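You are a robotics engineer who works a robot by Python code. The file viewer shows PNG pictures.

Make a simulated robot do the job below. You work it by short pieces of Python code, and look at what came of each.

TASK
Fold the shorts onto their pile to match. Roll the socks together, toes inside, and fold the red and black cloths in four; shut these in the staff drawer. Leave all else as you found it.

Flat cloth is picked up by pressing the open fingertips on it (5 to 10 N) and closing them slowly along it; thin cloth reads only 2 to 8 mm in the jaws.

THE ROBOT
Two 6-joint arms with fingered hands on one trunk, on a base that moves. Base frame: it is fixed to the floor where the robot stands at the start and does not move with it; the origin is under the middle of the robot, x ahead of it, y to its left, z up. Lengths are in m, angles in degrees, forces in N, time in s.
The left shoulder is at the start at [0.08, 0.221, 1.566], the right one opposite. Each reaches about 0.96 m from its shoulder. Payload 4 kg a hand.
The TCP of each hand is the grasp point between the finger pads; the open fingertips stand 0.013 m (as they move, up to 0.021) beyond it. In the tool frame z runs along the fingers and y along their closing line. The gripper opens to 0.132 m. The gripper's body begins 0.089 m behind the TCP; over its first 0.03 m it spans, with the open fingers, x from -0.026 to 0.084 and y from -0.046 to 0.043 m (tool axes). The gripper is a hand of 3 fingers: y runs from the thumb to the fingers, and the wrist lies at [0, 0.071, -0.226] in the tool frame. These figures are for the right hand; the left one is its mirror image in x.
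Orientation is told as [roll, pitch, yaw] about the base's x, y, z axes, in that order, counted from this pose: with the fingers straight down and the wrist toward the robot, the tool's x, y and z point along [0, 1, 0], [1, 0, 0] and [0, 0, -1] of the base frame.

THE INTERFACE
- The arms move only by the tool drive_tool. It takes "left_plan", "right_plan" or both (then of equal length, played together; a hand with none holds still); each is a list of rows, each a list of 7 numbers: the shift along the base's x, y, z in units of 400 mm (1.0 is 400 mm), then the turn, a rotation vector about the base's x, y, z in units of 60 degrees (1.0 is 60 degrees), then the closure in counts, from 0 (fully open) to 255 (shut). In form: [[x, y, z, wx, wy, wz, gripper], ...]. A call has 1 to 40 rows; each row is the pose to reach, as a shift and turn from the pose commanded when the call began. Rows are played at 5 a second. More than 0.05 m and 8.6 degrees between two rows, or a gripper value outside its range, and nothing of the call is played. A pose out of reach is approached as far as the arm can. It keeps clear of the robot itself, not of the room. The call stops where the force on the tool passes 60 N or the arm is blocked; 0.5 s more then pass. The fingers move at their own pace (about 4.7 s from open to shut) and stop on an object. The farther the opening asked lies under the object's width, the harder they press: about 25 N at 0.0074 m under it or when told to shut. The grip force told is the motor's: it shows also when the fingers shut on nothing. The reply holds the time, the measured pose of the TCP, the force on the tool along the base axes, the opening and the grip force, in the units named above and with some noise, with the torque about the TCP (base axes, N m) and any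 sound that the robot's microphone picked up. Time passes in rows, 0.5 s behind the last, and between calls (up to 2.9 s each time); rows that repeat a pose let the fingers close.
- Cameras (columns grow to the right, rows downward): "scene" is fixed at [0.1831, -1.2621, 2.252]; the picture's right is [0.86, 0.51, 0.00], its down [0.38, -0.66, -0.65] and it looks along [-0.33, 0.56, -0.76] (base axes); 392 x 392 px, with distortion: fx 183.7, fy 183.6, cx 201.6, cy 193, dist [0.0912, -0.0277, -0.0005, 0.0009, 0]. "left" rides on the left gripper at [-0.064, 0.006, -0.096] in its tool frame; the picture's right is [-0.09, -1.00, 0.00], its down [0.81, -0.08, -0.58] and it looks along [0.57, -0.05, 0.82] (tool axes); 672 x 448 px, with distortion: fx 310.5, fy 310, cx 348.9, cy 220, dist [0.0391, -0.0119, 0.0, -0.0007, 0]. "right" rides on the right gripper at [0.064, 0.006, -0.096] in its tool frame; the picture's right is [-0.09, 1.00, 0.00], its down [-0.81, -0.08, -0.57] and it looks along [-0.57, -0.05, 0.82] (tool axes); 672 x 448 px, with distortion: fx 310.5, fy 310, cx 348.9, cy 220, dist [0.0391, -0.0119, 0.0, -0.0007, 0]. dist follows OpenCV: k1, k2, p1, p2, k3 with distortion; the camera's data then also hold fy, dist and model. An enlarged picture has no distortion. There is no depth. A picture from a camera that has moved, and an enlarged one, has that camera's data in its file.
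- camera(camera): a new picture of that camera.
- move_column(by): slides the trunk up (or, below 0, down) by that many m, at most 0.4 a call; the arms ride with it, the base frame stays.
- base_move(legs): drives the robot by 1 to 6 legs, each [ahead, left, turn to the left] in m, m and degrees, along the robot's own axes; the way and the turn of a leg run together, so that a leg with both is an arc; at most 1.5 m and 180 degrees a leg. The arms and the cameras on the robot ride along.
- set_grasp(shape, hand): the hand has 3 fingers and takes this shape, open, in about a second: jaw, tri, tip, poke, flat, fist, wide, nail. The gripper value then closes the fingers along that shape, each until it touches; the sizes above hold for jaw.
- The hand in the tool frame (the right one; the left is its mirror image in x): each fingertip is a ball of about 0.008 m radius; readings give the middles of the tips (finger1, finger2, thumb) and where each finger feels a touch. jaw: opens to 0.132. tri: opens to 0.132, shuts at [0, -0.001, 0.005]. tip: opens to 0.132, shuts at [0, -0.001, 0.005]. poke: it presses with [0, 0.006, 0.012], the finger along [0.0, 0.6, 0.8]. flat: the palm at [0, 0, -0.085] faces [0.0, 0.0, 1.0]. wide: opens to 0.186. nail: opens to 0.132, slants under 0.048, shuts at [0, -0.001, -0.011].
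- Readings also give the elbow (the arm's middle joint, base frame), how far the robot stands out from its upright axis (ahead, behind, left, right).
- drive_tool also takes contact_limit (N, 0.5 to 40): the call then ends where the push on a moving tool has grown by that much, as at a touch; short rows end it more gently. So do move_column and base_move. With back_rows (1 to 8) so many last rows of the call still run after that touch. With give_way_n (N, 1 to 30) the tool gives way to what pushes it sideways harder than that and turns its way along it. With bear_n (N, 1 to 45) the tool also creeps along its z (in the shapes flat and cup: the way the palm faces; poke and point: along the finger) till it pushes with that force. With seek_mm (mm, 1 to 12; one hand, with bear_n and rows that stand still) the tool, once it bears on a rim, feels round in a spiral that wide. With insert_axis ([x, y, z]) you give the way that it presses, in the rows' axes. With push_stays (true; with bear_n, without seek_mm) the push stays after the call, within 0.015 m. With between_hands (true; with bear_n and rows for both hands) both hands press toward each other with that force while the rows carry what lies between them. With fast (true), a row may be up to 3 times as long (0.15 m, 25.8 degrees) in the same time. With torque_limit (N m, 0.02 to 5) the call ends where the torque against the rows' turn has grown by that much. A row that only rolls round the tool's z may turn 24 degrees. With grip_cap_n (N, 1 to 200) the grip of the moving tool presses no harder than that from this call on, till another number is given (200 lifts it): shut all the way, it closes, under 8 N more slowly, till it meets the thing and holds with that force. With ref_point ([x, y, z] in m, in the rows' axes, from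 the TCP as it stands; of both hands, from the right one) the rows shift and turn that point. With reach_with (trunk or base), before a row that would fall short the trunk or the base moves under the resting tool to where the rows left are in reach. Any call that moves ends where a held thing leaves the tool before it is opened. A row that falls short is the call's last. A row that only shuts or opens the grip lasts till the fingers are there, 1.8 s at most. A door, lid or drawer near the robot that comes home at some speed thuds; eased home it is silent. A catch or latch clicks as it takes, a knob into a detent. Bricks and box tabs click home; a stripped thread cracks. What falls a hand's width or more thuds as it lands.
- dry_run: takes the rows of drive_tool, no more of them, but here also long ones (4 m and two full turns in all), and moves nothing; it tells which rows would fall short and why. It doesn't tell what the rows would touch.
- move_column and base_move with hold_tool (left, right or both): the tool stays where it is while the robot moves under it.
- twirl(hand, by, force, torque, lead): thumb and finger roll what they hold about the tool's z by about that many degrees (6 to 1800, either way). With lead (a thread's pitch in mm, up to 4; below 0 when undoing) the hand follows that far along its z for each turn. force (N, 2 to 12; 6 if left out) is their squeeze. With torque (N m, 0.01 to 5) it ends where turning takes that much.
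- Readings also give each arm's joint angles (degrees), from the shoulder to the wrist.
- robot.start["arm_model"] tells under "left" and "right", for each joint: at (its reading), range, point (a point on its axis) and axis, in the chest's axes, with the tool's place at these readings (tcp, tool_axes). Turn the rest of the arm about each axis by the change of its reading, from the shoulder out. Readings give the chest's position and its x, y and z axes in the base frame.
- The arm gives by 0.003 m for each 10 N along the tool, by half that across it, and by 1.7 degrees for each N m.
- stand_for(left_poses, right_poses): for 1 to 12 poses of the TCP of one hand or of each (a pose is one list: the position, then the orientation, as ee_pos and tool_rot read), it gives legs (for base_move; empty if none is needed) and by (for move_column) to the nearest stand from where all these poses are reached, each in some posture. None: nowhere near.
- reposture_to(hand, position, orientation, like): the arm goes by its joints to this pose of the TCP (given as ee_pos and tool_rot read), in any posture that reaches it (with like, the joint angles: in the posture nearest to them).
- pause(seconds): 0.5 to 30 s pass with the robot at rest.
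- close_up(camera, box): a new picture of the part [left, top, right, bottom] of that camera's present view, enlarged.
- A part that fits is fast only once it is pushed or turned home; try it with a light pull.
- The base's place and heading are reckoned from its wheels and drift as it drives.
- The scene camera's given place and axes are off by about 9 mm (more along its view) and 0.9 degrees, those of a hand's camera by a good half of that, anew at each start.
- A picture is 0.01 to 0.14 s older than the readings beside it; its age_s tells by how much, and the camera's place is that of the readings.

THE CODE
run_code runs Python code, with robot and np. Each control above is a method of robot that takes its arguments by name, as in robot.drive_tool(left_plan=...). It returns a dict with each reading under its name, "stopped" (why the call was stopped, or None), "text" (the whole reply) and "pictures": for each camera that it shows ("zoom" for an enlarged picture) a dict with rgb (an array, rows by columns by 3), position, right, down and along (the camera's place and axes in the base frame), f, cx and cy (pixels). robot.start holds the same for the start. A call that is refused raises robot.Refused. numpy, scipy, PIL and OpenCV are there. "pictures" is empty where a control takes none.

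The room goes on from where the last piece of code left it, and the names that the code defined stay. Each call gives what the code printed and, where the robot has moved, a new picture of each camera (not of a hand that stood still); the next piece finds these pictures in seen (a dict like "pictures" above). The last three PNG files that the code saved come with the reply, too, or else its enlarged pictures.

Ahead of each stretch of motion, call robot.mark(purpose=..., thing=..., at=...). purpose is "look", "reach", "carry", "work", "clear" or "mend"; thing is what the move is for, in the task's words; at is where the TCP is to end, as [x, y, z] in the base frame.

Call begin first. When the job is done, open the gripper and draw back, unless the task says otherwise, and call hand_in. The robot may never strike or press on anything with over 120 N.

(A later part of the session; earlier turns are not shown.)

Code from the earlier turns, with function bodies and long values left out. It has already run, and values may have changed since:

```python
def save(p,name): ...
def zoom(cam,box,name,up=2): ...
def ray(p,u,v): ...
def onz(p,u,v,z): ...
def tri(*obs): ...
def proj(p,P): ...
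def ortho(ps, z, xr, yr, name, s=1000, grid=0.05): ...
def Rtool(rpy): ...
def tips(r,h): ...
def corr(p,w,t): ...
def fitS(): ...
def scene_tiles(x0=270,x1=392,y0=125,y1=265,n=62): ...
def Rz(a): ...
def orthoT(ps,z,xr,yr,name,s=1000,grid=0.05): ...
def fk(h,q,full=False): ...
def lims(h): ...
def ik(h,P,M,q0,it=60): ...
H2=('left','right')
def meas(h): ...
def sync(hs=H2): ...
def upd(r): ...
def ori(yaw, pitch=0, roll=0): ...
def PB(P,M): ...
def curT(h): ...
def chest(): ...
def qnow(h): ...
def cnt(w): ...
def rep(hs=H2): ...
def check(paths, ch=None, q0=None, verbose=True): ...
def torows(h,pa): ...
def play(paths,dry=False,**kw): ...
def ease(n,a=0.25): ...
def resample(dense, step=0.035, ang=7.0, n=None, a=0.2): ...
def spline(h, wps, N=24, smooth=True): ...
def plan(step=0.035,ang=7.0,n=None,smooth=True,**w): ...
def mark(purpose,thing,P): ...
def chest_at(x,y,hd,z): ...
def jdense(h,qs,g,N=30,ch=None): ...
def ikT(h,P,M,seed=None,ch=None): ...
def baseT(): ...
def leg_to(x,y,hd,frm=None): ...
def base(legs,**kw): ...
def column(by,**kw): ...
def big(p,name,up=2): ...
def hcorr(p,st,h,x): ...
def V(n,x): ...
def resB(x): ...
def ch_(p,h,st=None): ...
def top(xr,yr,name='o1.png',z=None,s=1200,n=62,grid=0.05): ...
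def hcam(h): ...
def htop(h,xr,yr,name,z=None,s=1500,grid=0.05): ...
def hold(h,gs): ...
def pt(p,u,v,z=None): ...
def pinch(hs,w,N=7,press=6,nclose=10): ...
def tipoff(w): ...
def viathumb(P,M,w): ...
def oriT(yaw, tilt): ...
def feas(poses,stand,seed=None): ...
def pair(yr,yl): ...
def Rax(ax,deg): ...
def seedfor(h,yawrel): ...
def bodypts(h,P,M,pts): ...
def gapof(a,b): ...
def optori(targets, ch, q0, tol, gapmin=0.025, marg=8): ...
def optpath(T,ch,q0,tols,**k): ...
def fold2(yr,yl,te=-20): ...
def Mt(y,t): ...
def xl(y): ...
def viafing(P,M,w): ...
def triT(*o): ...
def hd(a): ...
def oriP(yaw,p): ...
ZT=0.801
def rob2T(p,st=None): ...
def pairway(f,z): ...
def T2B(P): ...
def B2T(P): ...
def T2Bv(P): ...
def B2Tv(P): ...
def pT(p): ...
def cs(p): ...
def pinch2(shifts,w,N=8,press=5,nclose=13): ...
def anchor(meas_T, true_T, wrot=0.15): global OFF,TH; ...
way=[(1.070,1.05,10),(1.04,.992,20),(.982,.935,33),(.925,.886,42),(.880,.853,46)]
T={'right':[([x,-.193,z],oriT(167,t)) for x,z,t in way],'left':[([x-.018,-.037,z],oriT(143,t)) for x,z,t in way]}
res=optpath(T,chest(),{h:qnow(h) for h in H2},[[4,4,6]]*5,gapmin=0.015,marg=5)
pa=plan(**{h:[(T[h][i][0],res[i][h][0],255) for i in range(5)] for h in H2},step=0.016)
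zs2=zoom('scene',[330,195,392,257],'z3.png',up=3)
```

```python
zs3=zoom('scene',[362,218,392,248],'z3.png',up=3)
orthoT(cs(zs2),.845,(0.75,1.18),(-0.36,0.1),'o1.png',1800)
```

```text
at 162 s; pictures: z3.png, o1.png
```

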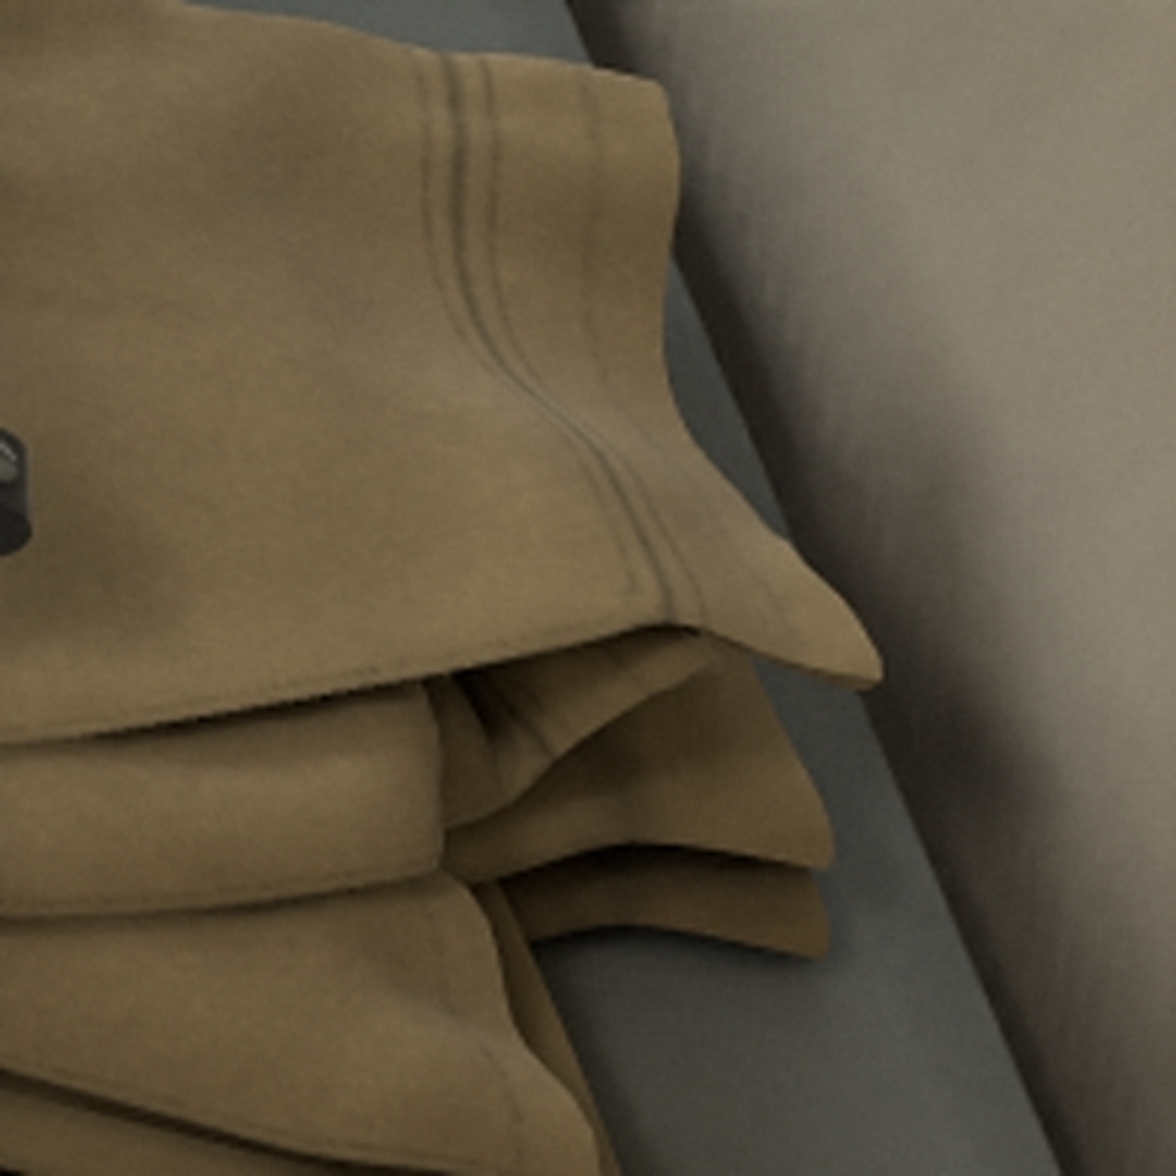

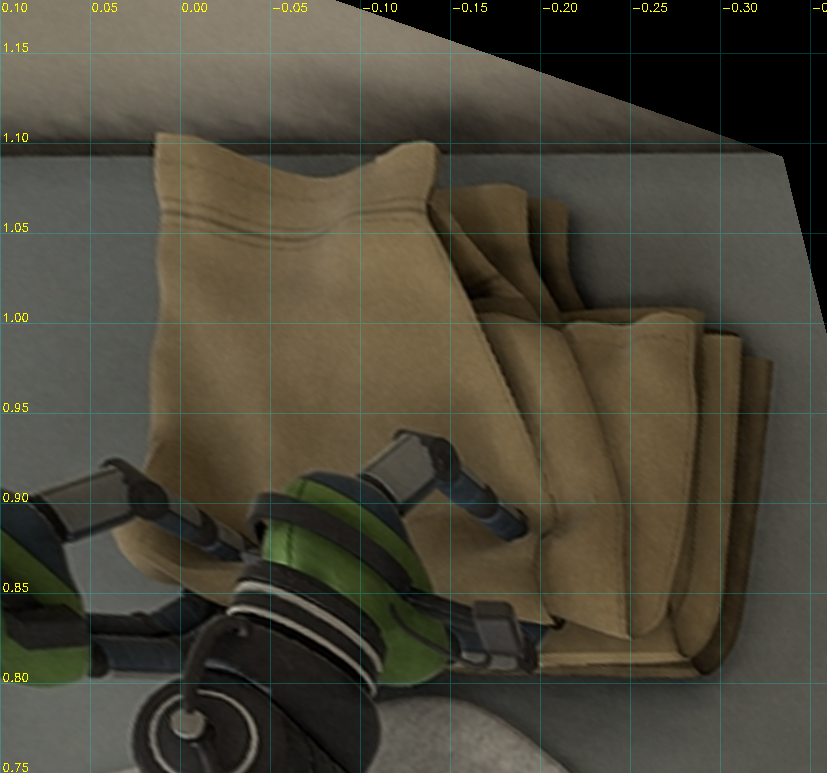

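```python
pl=hcam('left');pr=hcam('right');c=cs(zs2)
print('L outer corner',triT((pr,182,212),(c,1013,752)))
print('centre corner',triT((pr,256,318),(c,909,467)),triT((pl,619,62),(c,909,467)))
print('U hem corner',triT((pr,186,45),(c,877,1003)))
print('L fold end',triT((pr,455,125),(c,384,752)))
```

```text
L outer corner (array([ 1.0676, -0.1682,  0.8812]), [0.0004, 0.0004])
centre corner (array([ 1.0921, -0.0122,  0.8639]), [0.008, 0.008]) (array([ 1.0189, -0.0735,  0.9081]), [0.0266, 0.0266])
U hem corner (array([ 1.0106, -0.2754,  0.8399]), [0.0041, 0.0041])
L fold end (array([ 0.821 , -0.2204,  0.8648]), [0.0014, 0.0014])
at 162 s; pictures: none, as the robot has not moved
```

```python
mark('mend','shorts',[1.082,-.19,1.118])
way=[(.905,.925,38),(.975,1.035,22),(1.05,1.11,10),(1.082,1.118,6)]
T={'right':[([x,-.191,z],oriT(165,t)) for x,z,t in way],'left':[([x-.013,-.035,z],oriT(143,t)) for x,z,t in way]}
res=optpath(T,chest(),{h:qnow(h) for h in H2},[[4,4,6]]*4,gapmin=0.015,marg=5)
pa=plan(**{h:[(T[h][i][0],res[i][h][0],255) for i in range(4)] for h in H2},step=0.02)
check(pa);r=play(pa);rep()
zs2=zoom('scene',[345,190,392,250],'z3.png',up=3)
```

```text
0 ('r', [-0.0, -0.0, -0.0], 30, [-14.0, -10.0, 117.0, -48.0, -42.0, -134.0]) ('l', [-0.0, -0.0, -0.0], 18, [-24.0, -3.0, 110.0, 26.0, -32.0, 154.0]) 0.09
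1 ('r', [-0.0, -0.0, -0.0], 11, [-9.0, 15.0, 116.0, -22.0, -73.0, -161.0]) ('l', [-0.0, -0.0, -0.0], 5, [-22.0, 21.0, 107.0, 15.0, -68.0, 167.0]) 0.085
2 ('r', [-0.0, -0.0, -0.0], 7, [-5.0, 39.0, 97.0, -16.0, -88.0, -165.0]) ('l', [-0.0, -0.0, 0.0], 5, [-20.0, 44.0, 87.0, 14.0, -82.0, 167.0]) 0.074
3 ('r', [0.0, -0.0, -0.0], 7, [-5.0, 45.0, 86.0, -15.0, -87.0, -165.0]) ('l', [-0.0, -0.0, 0.0], 7, [-20.0, 51.0, 74.0, 13.0, -81.0, 165.0]) 0.068
left n 21 maxerr 0.0001 bad [] margin [ 81.  56.  35. 104.  33.   5.] maxdq 12 wall 1.120 low 0.835 qend [-20.  51.  74.  13. -81. 165.]
right n 21 maxerr 0.0000 bad [] margin [92. 49. 27. 86. 27.  7.] maxdq 9 wall 1.140 low 0.835 qend [  -5.   45.   86.  -15.  -87. -165.]
 arm gap 0.068
t 166.3 stopped: None base [0.3358, 0.1021, 16.1] chest z 1.3706
  left T [ 1.069  -0.0354  1.1181] rot [0.1, 6.1, 158.5] F [0.4, -1.7, -1.5] open 0.0 gf 24.9 q [-20.   50.4  76.8  12.8 -82.5 165.8]
  right T [ 1.0821 -0.1909  1.1179] rot [-0.1, 6.5, -179.7] F [-0.3, 1.4, -1.9] open 0.0124 gf 25.0 q [  -4.6   44.7   88.3  -14.6  -88.2 -165.1]
at 166 s; pictures: scene, right, left, z3.png
```

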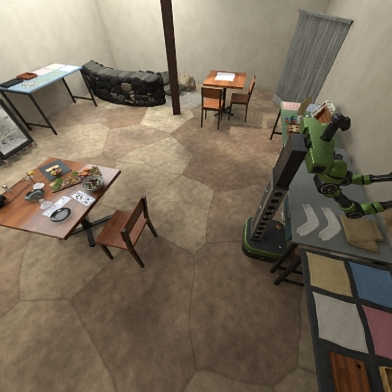

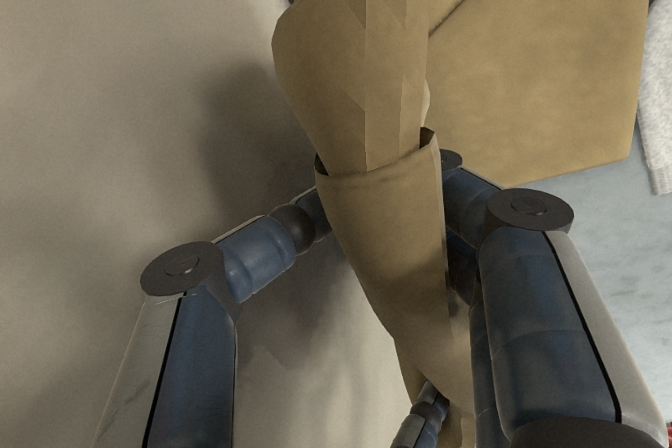

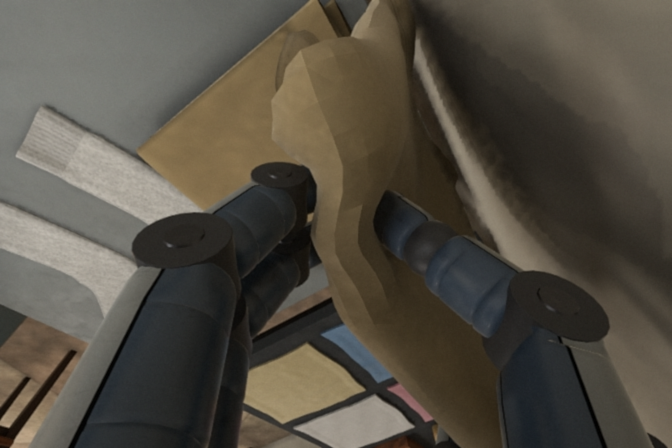

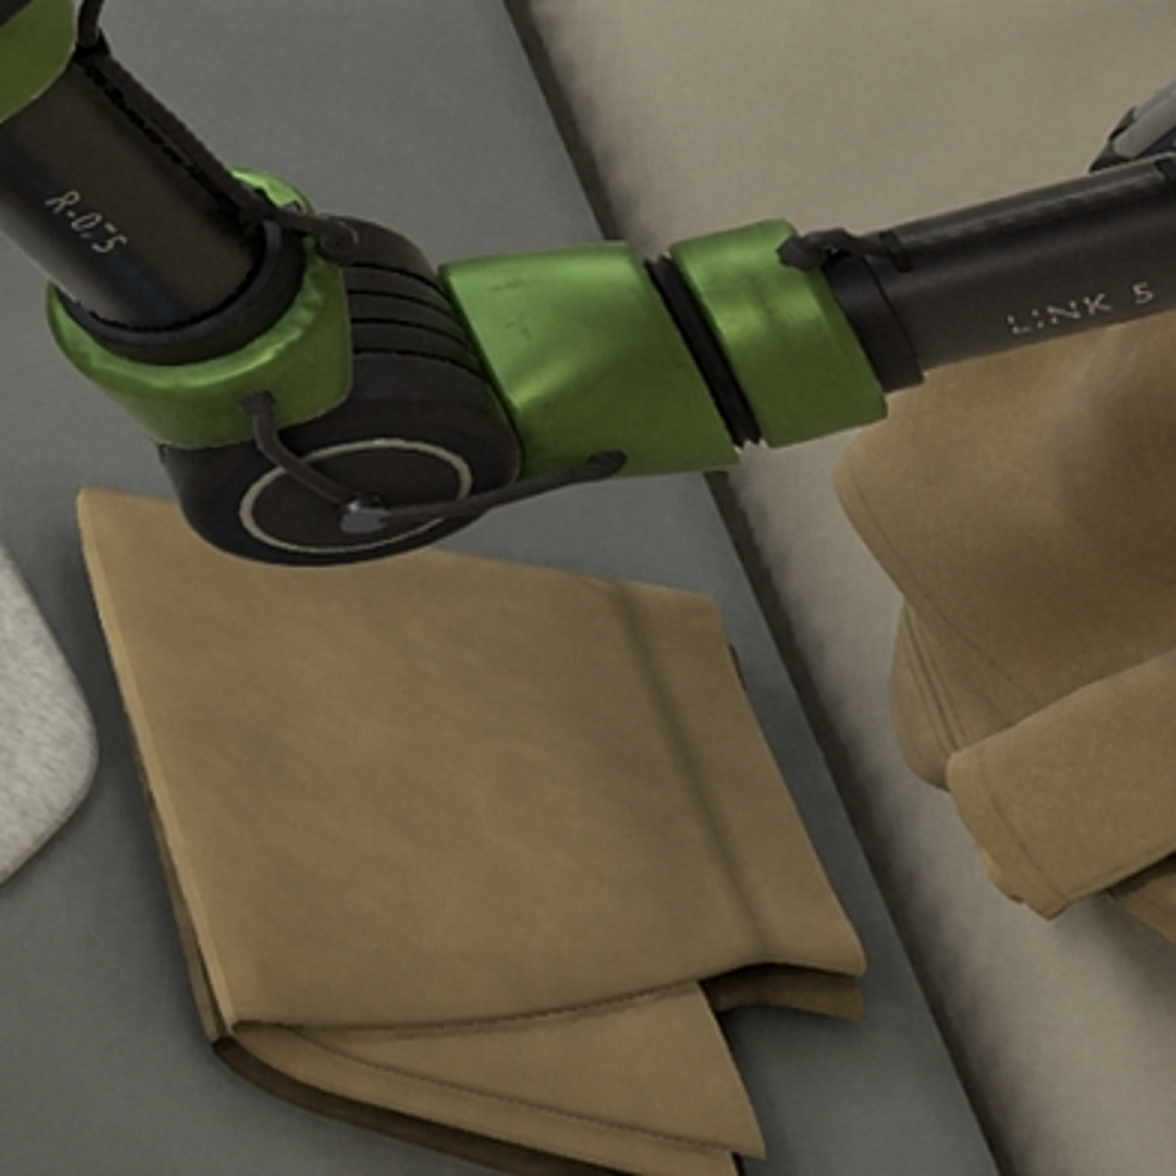

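```python
way=[(1.076,1.082,6),(1.022,1.028,9),(.996,.982,14),(.935,.917,28),(.868,.853,46)]
T={'right':[([x,-.196,z],oriT(165,t)) for x,z,t in way],'left':[([x-.015,-.040,z],oriT(143,t)) for x,z,t in way]}
res=optpath(T,chest(),{h:qnow(h) for h in H2},[[4,4,6]]*5,gapmin=0.015,marg=5)
pa=plan(**{h:[(T[h][i][0],res[i][h][0],255) for i in range(5)] for h in H2},step=0.016)
mark('carry','shorts',T['right'][-1][0])
check(pa);r=play(pa);rep()
zs2=zoom('scene',[330,195,392,257],'z3.png',up=3)
```

```text
0 ('r', [-0.0, 0.0, -0.0], 7, [-4.0, 41.0, 88.0, -14.0, -85.0, -165.0]) ('l', [0.0, 0.0, -0.0], 7, [-20.0, 47.0, 77.0, 13.0, -79.0, 165.0]) 0.068
1 ('r', [0.0, 0.0, -0.0], 8, [-5.0, 28.0, 100.0, -16.0, -82.0, -164.0]) ('l', [0.0, 0.0, -0.0], 5, [-22.0, 34.0, 90.0, 12.0, -76.0, 167.0]) 0.072
2 ('r', [0.0, 0.0, 0.0], 11, [-6.0, 18.0, 105.0, -19.0, -73.0, -161.0]) ('l', [0.0, 0.0, -0.0], 6, [-23.0, 24.0, 96.0, 13.0, -68.0, 166.0]) 0.078
3 ('r', [0.0, 0.0, 0.0], 24, [-10.0, -2.0, 113.0, -32.0, -50.0, -148.0]) ('l', [0.0, 0.0, 0.0], 11, [-24.0, 5.0, 106.0, 18.0, -44.0, 161.0]) 0.087
4 ('r', [0.0, 0.0, -0.0], 39, [-17.0, -19.0, 108.0, -84.0, -33.0, -94.0]) ('l', [0.0, 0.0, 0.0], 45, [-27.0, -12.0, 102.0, 67.0, -11.0, 112.0]) 0.091
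left n 26 maxerr 0.0001 bad [] margin [80. 54. 41. 97. 33.  5.] maxdq 11 wall 1.120 low 0.827 qend [-27. -12. 102.  67. -11. 112.]
right n 26 maxerr 0.0001 bad [] margin [90. 47. 34. 80. 28.  7.] maxdq 10 wall 1.140 low 0.827 qend [-17. -19. 108. -84. -33. -94.]
 arm gap 0.068
t 172.3 stopped: None base [0.3358, 0.1021, 16.1] chest z 1.3706
  left T [ 0.8525 -0.0395  0.8536] rot [-0.3, 45.9, 158.5] F [2.5, -0.6, 1.6] open 0.0 gf 25.5 q [-27.6 -12.1 102.4  66.1 -10.8 113.4]
  right T [ 0.8678 -0.195   0.8541] rot [-0.1, 46.2, -179.7] F [1.5, 0.4, 2.0] open 0.0125 gf 25.4 q [-17.2 -19.  108.  -84.7 -33.  -93.8]
at 172 s; pictures: scene, right, left, z3.png
```

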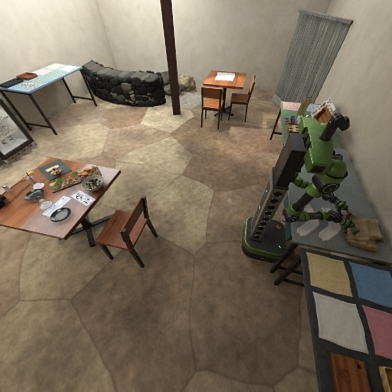

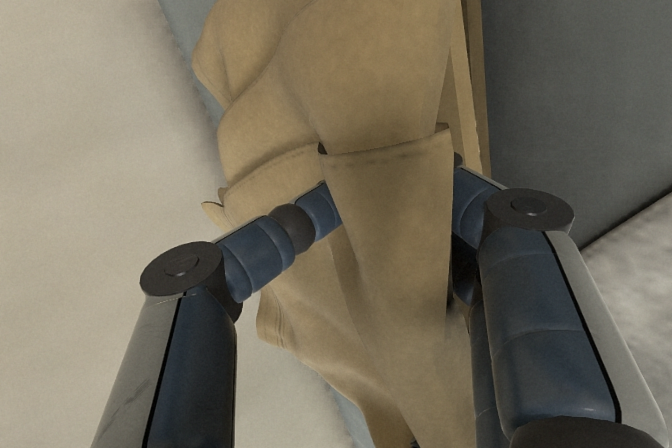

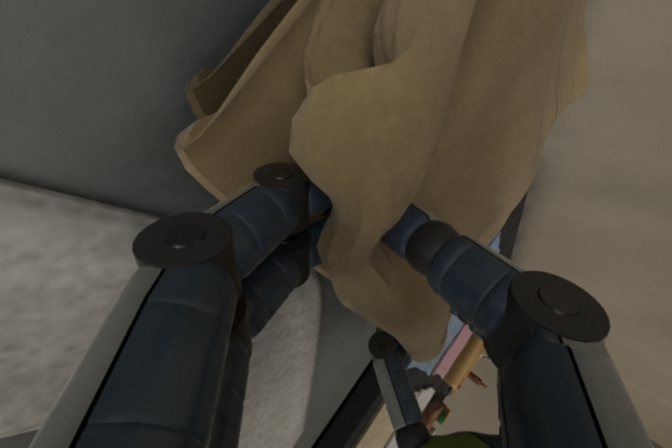

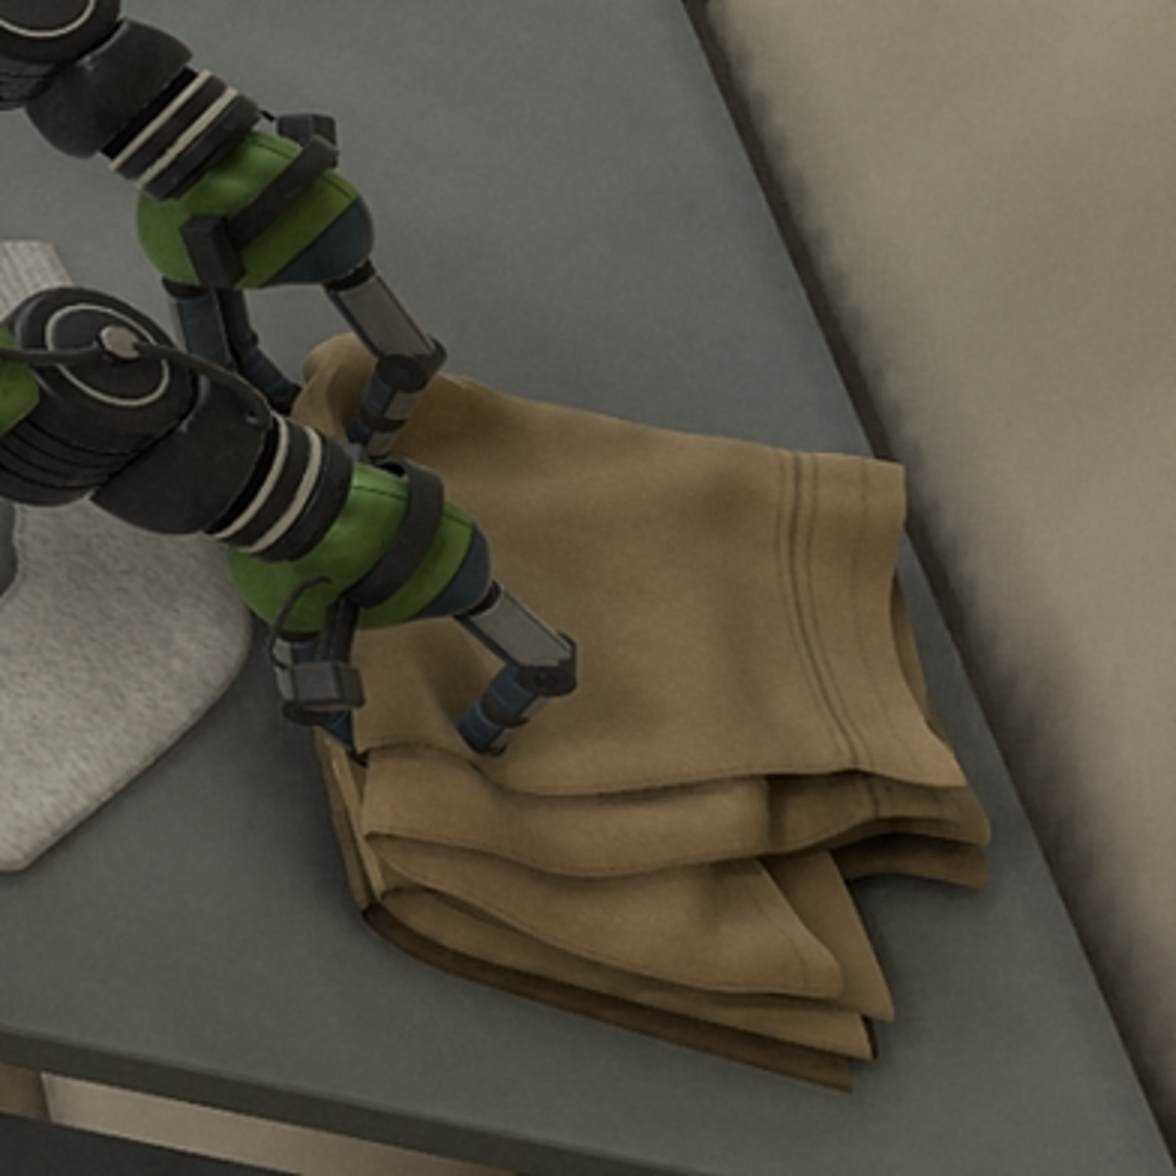

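```python
pl=hcam('left');pr=hcam('right');c=cs(zs2)
print('L outer corner',triT((pr,202,205),(c,962,784)))
print('centre corner',triT((pr,258,335),(c,903,465)))
print('U hem corner',triT((pr,193,65),(c,838,995)))
print('step',triT((pr,217,135),(c,768,845)))
zz=zoom('left',[230,0,480,150],'z1.png',up=2)
zs3=zoom('scene',[362,218,392,248],'z3.png',up=2)
```

```text
L outer corner (array([ 1.0552, -0.1773,  0.8655]), [0.001, 0.001])
centre corner (array([ 1.0826, -0.0119,  0.8704]), [0.0027, 0.0027])
U hem corner (array([ 0.9977, -0.2733,  0.8395]), [0.0057, 0.0057])
step (array([ 0.9691, -0.227 ,  0.8591]), [0.0015, 0.0015])
at 172 s; pictures: z1.png, z3.png
```

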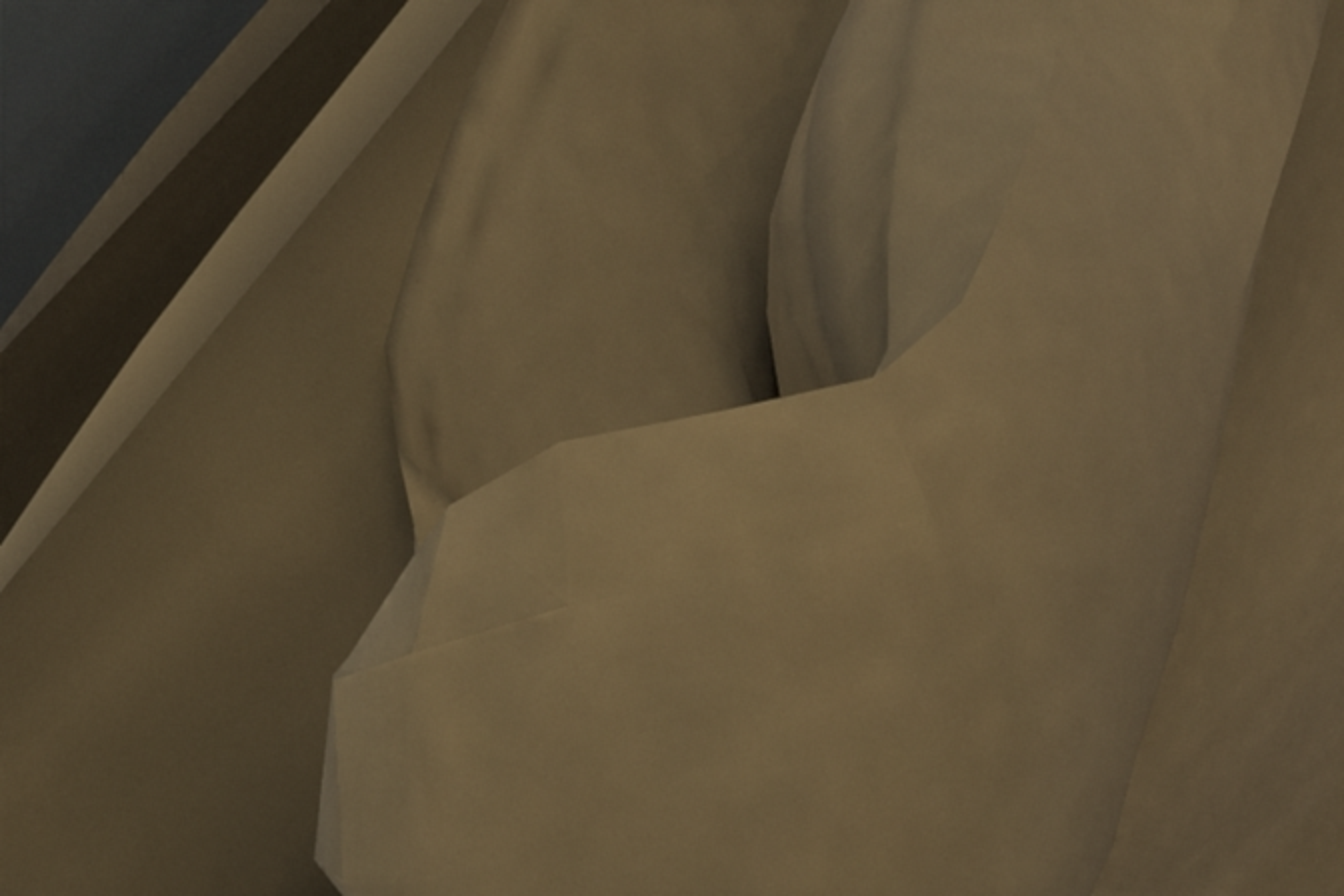

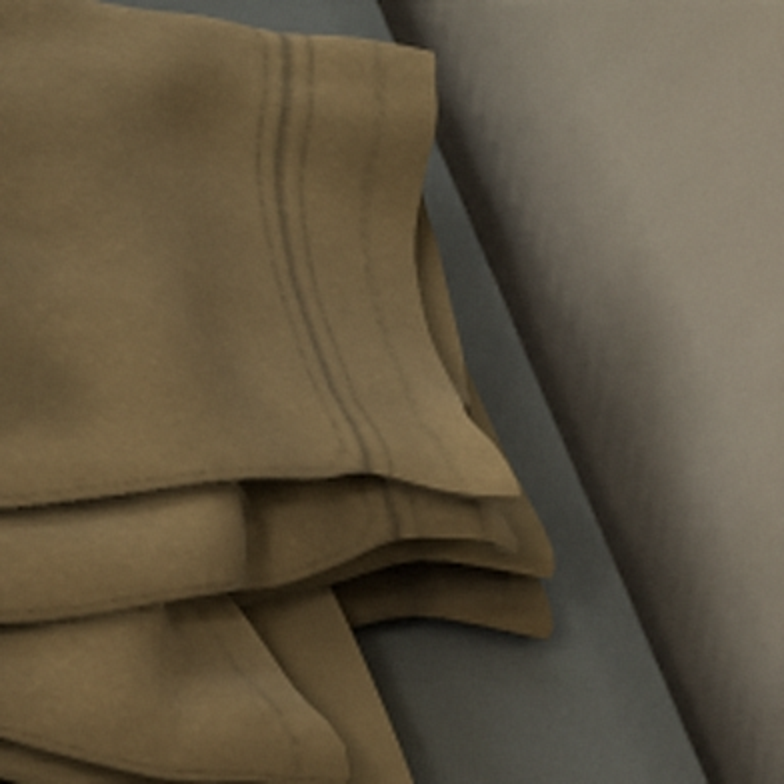

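```python
Pl,Ml=curT('left');Pr,Mr=curT('right');g=cnt(.04)
mark('clear','shorts',Pr+[-.11,0,.05])
pa=plan(left=[(Pl+[0.004,0,.006],Ml,g)],right=[(Pr+[0.004,0,.006],Mr,g)],n=7);play(pa)
pa=plan(left=[(Pl+[-.04,.012,.003],Ml,g),(Pl+[-.085,.03,.004],Ml,g),(Pl+[-.115,.07,.07],oriT(138,30),g)],
        right=[(Pr+[-.04,0,.003],Mr,g),(Pr+[-.085,0,.004],Mr,g),(Pr+[-.125,0,.07],oriT(160,28),g)],step=0.014)
check(pa);r=play(pa);rep()
zs2=zoom('scene',[330,195,392,257],'z3.png',up=3)
```

```text
left n 16 maxerr 0.0001 bad [] margin [77. 39. 14. 89. 72. 22.] maxdq 18 wall 0.870 low 0.830 qend [-21. -25. 133.  30. -43. 150.]
right n 16 maxerr 0.0000 bad [] margin [81. 35. 11. 75. 55. 45.] maxdq 8 wall 0.886 low 0.830 qend [ -25.  -29.  136.  -51.  -60. -127.]
 arm gap 0.092
t 179.3 stopped: None base [0.3358, 0.1021, 16.1] chest z 1.3706
  left T [0.7374 0.0303 0.9231] rot [-0.1, 29.9, 153.4] F [0.9, -1.6, -0.8] open 0.0394 gf 0.1 q [-22.1 -25.8 133.4  29.2 -42.7 150.2]
  right T [ 0.7421 -0.1956  0.9232] rot [-0.1, 28.0, 175.4] F [0.6, 0.7, -0.1] open 0.0401 gf 0.0 q [ -25.5  -30.1  136.9  -51.   -59.6 -126.6]
at 179 s; pictures: scene, right, left, z3.png
```

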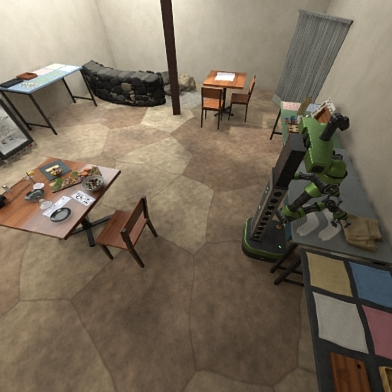

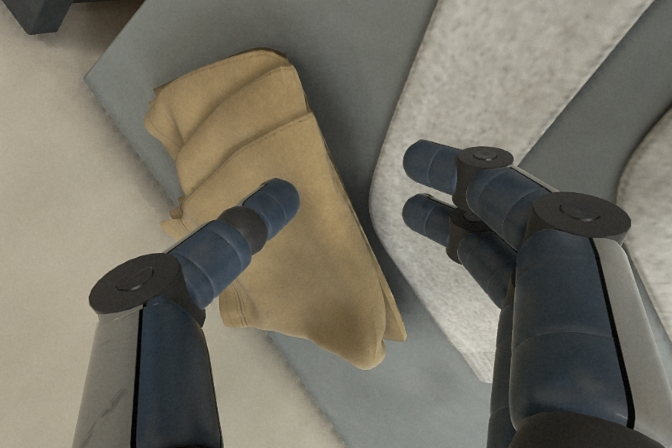

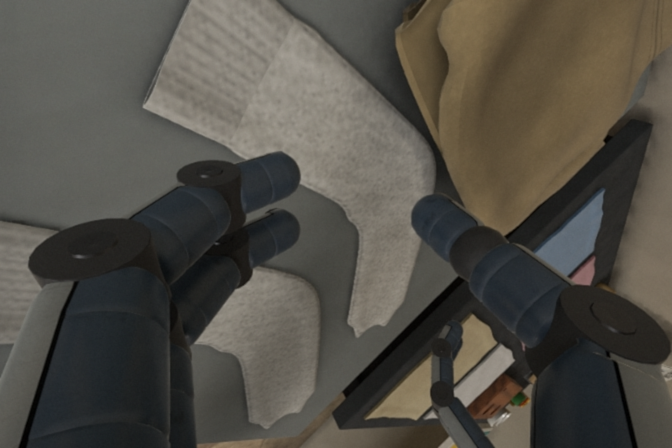

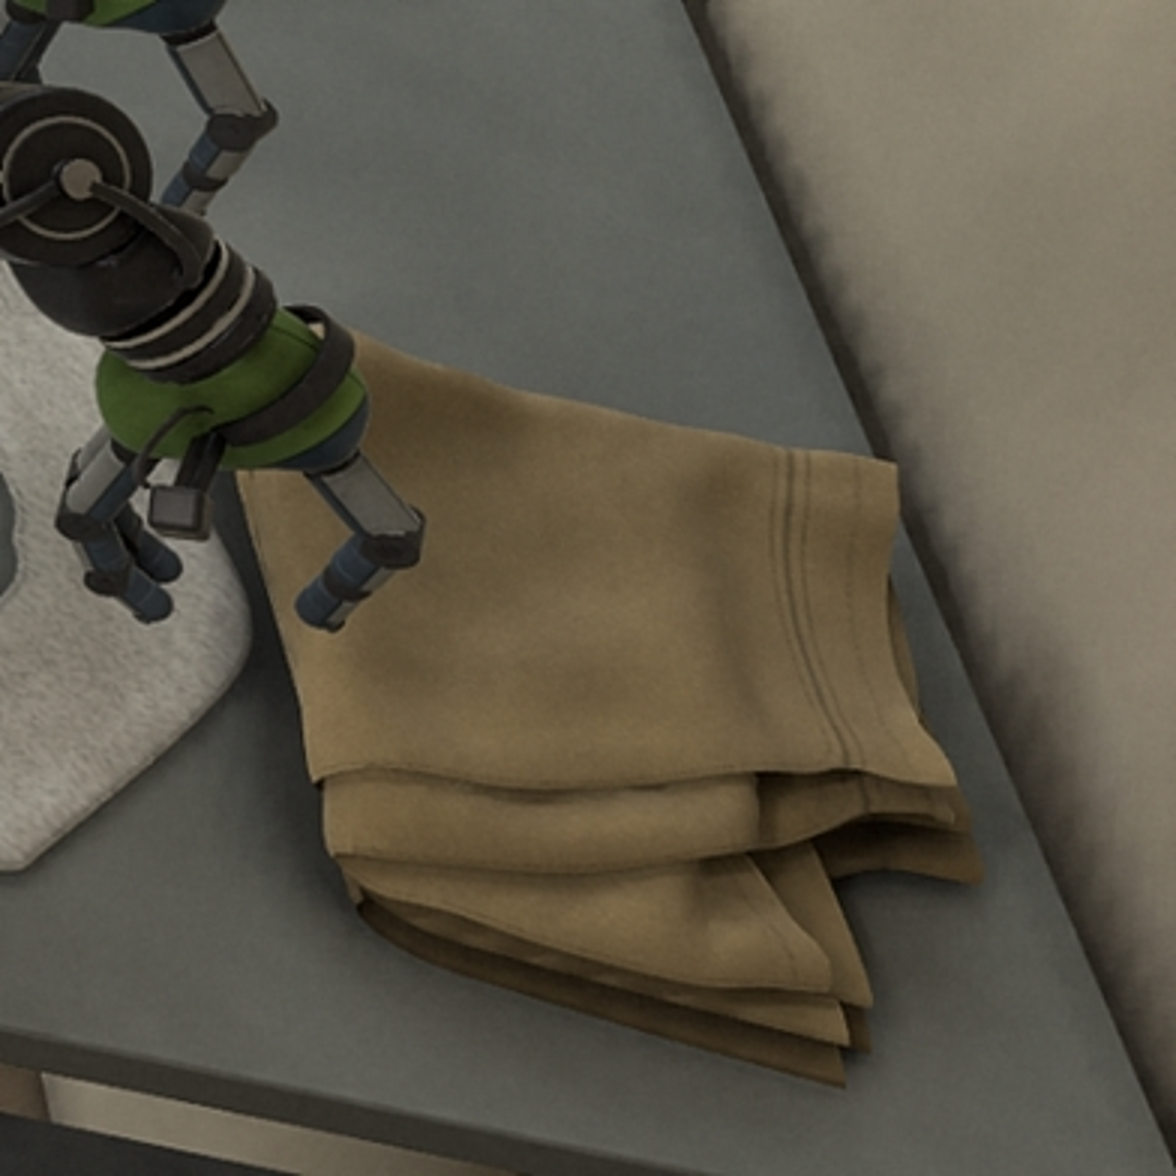

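```python
def flips(h):
    L=[]
    for (x,y),a in (((.48,-.26),50),((.55,-.17),55),((.595,-.08),80),((.575,.03),104)):
        L+=[([x,y,.835],oriT(a,-45)),(np.array([x,y,.87])+hd(a)*.035,oriT(a,0)),(np.array([x,y,.845])+hd(a)*.07,oriT(a,45))]
    return L
def scan(h,L,st,seed):
    c,C=chest_at(*st);q=seed.copy();o=[]
    for P,M in L:
        Pb,Mb=PB(P,M);q,e=ik(h,C.T@(Pb-c),C.T@Mb,q,100);Lm=lims(h)
        o.append(int(np.minimum(q-Lm[:,0],Lm[:,1]-q).min()) if e<1e-3 else -int(e*1000))
    return o
for st in [(0.10,0.0,0,1.47),(0.10,0.05,0,1.52),(0.05,0.0,0,1.45),(0.10,0.10,-20,1.5),(0.15,0.15,-20,1.5),(0.1,0.15,0,1.5)]:
    print('R',st,scan('right',flips('right'),st,np.array([-15,5,80,-20,-90,-50.])))
for st in [(0.10,-0.2,0,1.47),(0.10,-0.1,0,1.47),(0.05,-0.1,0,1.42),(0.10,-0.05,-20,1.47),(0.12,0.0,-20,1.42)]:
    print('L',st,scan('left',flips('left'),st,np.array([-15,20,80,30,-90,70.])))
```

```text
R (0.1, 0.0, 0, 1.47) [29, -46, -46, 29, -50, -86, -1044, -992, -995, -1047, -996, -988]
R (0.1, 0.05, 0, 1.52) [35, 2, -54, -1173, -1070, -1049, -1092, -1032, -1051, -1084, -1026, -1056]
R (0.05, 0.0, 0, 1.45) [25, -53, -50, 25, -47, -87, -395, -494, -553, -354, -475, -526]
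R (0.1, 0.1, -20, 1.5) [32, 4, -47, -399, -512, -576, -362, -483, -574, -325, -463, -560]
R (0.15, 0.15, -20, 1.5) [31, 7, -27, -1098, -1026, -1039, -1066, -1008, -1035, -1066, -1007, -1052]
R (0.1, 0.15, 0, 1.5) [31, 8, -8, 32, 4, -39, -1101, -1023, -1043, -1080, -1016, -1060]
L (0.1, -0.2, 0, 1.47) [27, 13, 0, 27, 7, -21, -1057, -988, -1023, -1060, -991, -1040]
L (0.1, -0.1, 0, 1.47) [33, 22, -3, 31, 16, -25, -1033, -982, -1029, -1058, -994, -1043]
L (0.05, -0.1, 0, 1.42) [26, 15, -5, 25, 11, -28, -268, -348, -461, -229, -295, -474]
L (0.1, -0.05, -20, 1.47) [31, 24, 11, 28, 18, 4, 27, 24, 8, 24, 28, 8]
L (0.12, 0.0, -20, 1.42) [25, 23, 16, 21, 16, 7, 19, 22, 13, 15, 28, 13]
at 179 s; pictures: none, as the robot has not moved
```

```python
mark('reach','socks',[.66,-.24,.93])
column(0.07)
base([leg_to(0.115,-0.02,-20)]);rep()
Ts=top((0.38,1.16),(-0.40,0.2),'o1.png',z=ZT+.005,s=1400,n=50)
_=top((0.72,1.16),(-0.36,0.1),'o2.png',z=.85,s=1600,n=45)
```

```text
base T [ 1.11800e-01 -1.86000e-02 -1.97496e+01] None
t 183.2 stopped: None base [0.1241, 0.0244, -4.4] chest z 1.4408
  left T [ 0.5015 -0.1321  0.9928] rot [-0.1, 29.9, 132.8] F [0.6, -1.2, 0.2] open 0.0394 gf 0.0 q [-22.2 -25.7 133.3  29.1 -42.6 150.3]
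  right T [ 0.4271 -0.3446  0.993 ] rot [-0.1, 27.9, 154.8] F [1.0, -0.4, 0.4] open 0.0401 gf 0.1 q [ -25.5  -30.   136.8  -50.9  -59.6 -126.6]
at 183 s; pictures: scene, right, left, o1.png, o2.png
```

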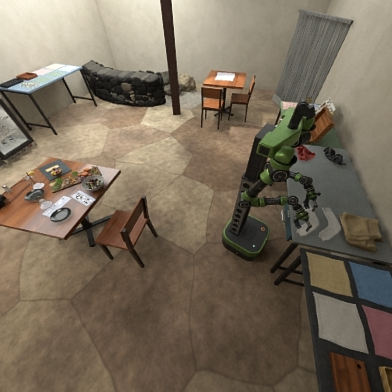

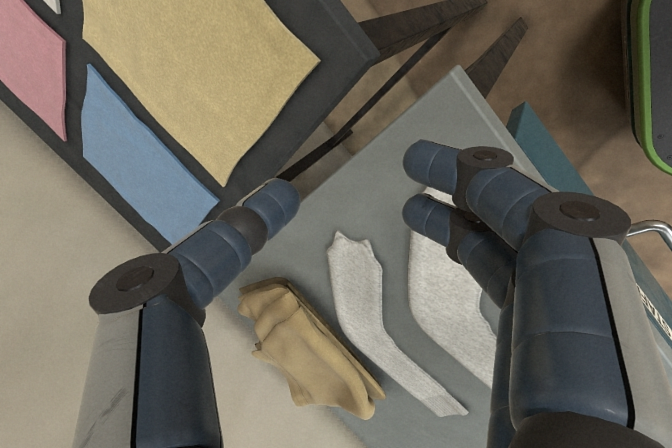

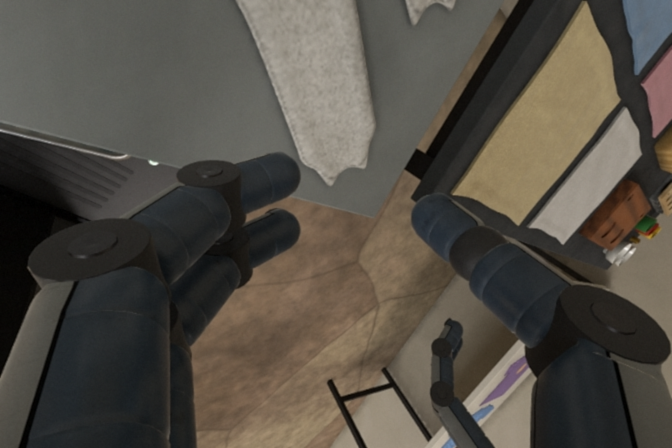

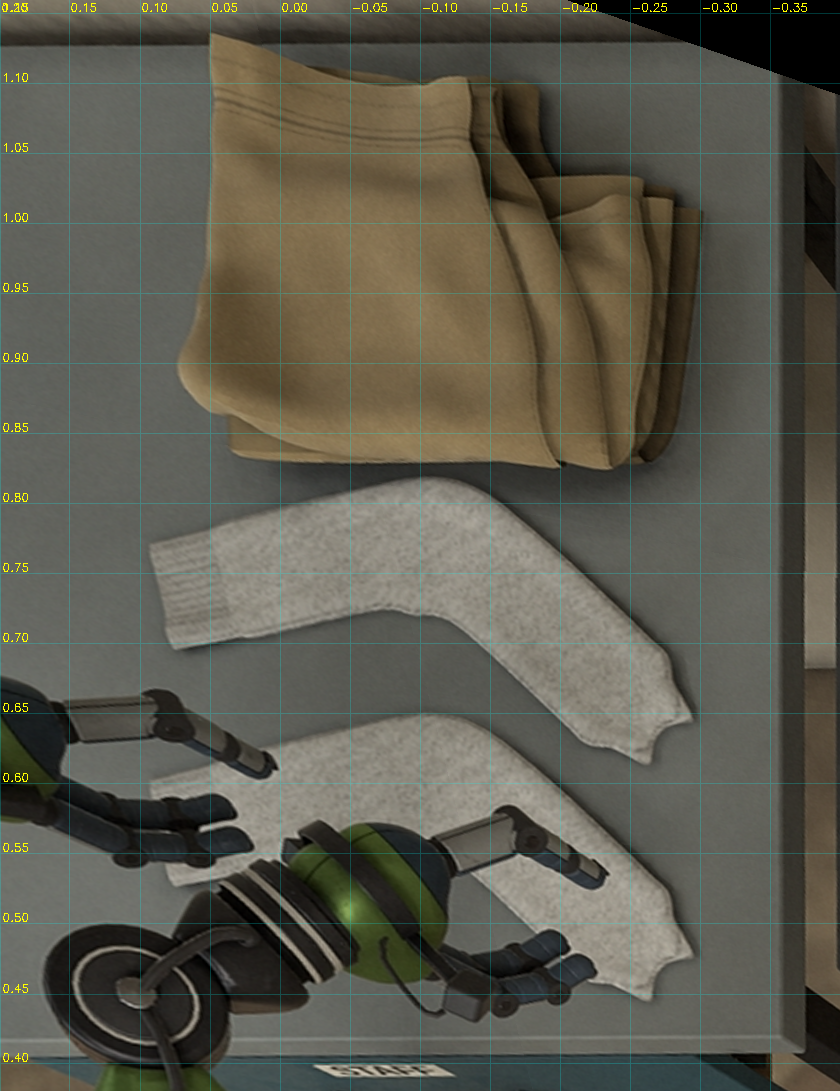

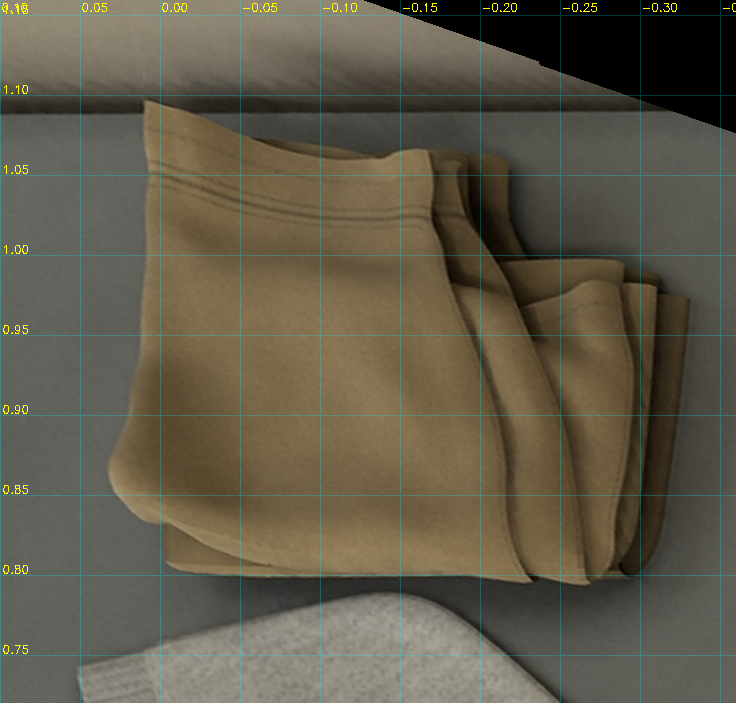

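```python
pl=hcam('left');pr=hcam('right');z=.806
m=[pt(pl,330,186,z),pt(pl,365,168,z),pt(pr,369,239,z),pt(pr,337,231,z),pt(pr,467,413,z),pt(pr,439,416,z)]
tr=[[.4458,-.2625],[.4779,-.2944],[.615,-.2622],[.6477,-.2942],[.6959,.075],[.7725,.095]]
print(np.array(m)[:,:2]-tr)
anchor(m[:4],tr[:4],wrot=0.3)
zz=ch_(zoom('right',[225,265,405,435],'z1.png',up=2),'right')
zs2=zoom('scene',[335,203,385,253],'z3.png',up=2)
```

```text
[[0.0056 0.0012]
 [0.0065 0.0015]
 [0.0027 0.0014]
 [0.0062 0.0024]
 [0.011  0.0064]
 [0.0013 0.0006]]
anchor: turn 0.09 shift [0.0053 0.0016] res 0.0025
at 183 s; pictures: z1.png, z3.png
```

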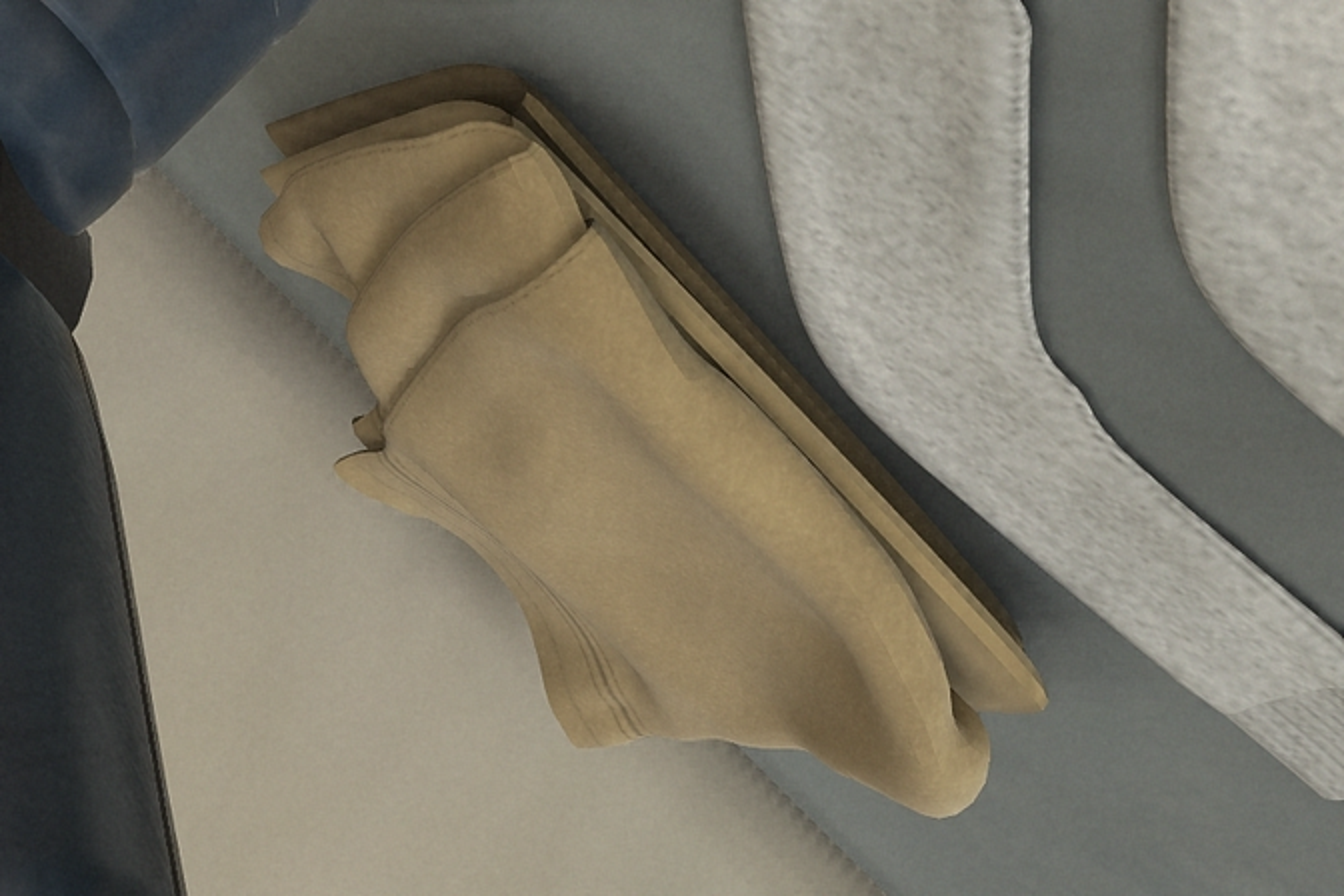

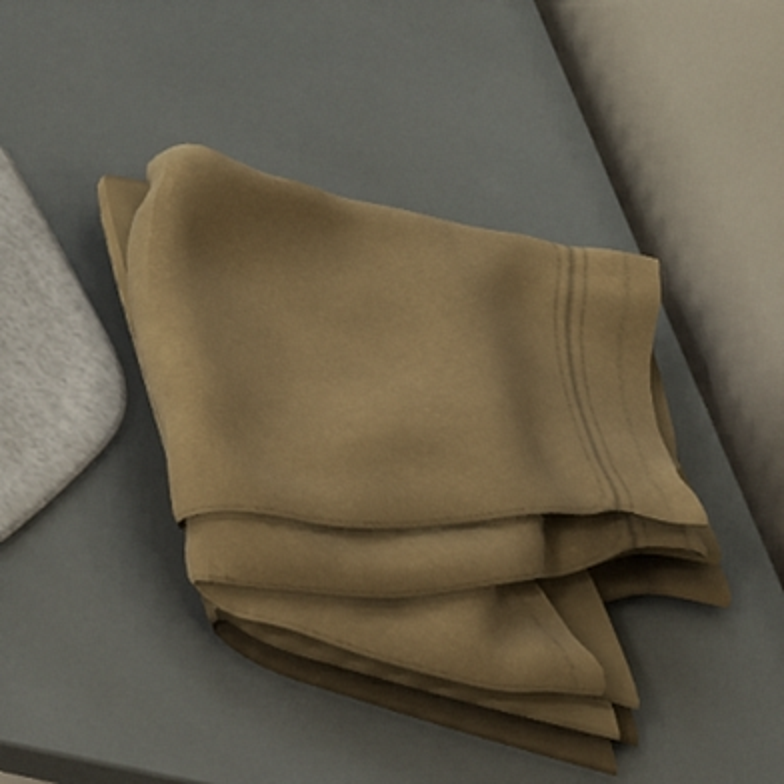

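```python
c=cs(zs2)
print('bulge',triT((zz,935,817),(c,192,143)),triT((zz,985,770),(c,150,162)))
print('waist centre',triT((zz,578,747),(c,659,258)),'waist outer',triT((zz,335,463),(c,705,523)),'fold outer',triT((zz,593,225),(c,177,522)))
print('pile corner',triT((zz,1044,708),(c,103,177)))
```

```text
bulge (array([0.8453, 0.0091, 0.8747]), [0.0008, 0.0008]) (array([0.8318, 0.0079, 0.8567]), [0.0011, 0.0011])
waist centre (array([ 1.0832, -0.0035,  0.8665]), [0.0009, 0.0009]) waist outer (array([ 1.0534, -0.1763,  0.863 ]), [0.0006, 0.0006]) fold outer (array([ 0.8046, -0.2237,  0.8383]), [0.0004, 0.0004])
pile corner (array([0.8208, 0.0122, 0.8317]), [0.0008, 0.0008])
at 183 s; pictures: none, as the robot has not moved
```

```python
T={'left':[([.848,-.028,.895],oriT(104,0)),([.745,.043,.82],oriT(104,0)),([.565,.055,.83],oriT(104,0))],
   'right':[([.64,-.26,.90],oriT(70,0)),([.665,-.24,.82],oriT(55,0)),([.515,-.215,.83],oriT(55,0))]}
res=optpath(T,chest(),{'left':np.array([-15,30,60,30,-70,110.]),'right':np.array([-5,10,80,-30,-100,-50.])},[[4,4,8],[1.5,1.5,8],[2,2,8]])
g=cnt(.04)
pa=resample({'left':jdense('left',[res[0]['left'][1]],g),'right':jdense('right',[res[0]['right'][1]],g)},step=0.04,ang=7.5)
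check(pa)
for h in H2: print(B2T(np.array([p[0] for p in pa[h]]))[::3].round(3))
```

```text
0 ('l', [0.0, -0.0, 0.0], 41, [8.0, 34.0, 57.0, 37.0, -74.0, 111.0]) ('r', [0.0, -1.0, 6.0], 8, [-26.0, 27.0, 70.0, -39.0, -107.0, -78.0]) 0.169
1 ('l', [0.0, 0.0, -0.0], 38, [14.0, 15.0, 75.0, 38.0, -77.0, 105.0]) ('r', [0.0, -0.0, 2.0], 8, [-27.0, 46.0, 23.0, -29.0, -96.0, -45.0]) 0.151
2 ('l', [-0.0, 0.0, -0.0], 35, [12.0, -14.0, 108.0, 37.0, -80.0, 109.0]) ('r', [0.0, 35.0, 18.0], 0, [-33.0, 41.0, 22.0, -36.0, -115.0, -73.0]) 0.107
left n 13 maxerr 0.0000 bad [] margin [ 86.  43.  17. 127.  41.  23.] maxdq 7 wall 0.929 low 0.889 qend [  8.  34.  57.  37. -74. 111.]
right n 13 maxerr 0.0000 bad [] margin [ 81.  38.  13. 114.   8.  47.] maxdq 6 wall 0.712 low 0.897 qend [ -26.   27.   70.  -39. -107.  -78.]
 arm gap 0.121
[[ 0.508 -0.135  0.982]
 [ 0.589 -0.138  0.92 ]
 [ 0.688 -0.122  0.88 ]
 [ 0.787 -0.078  0.875]
 [ 0.848 -0.028  0.895]]
[[ 0.429 -0.343  0.982]
 [ 0.479 -0.324  0.923]
 [ 0.54  -0.301  0.885]
 [ 0.601 -0.276  0.88 ]
 [ 0.64  -0.26   0.9  ]]
at 183 s; pictures: none, as the robot has not moved
```

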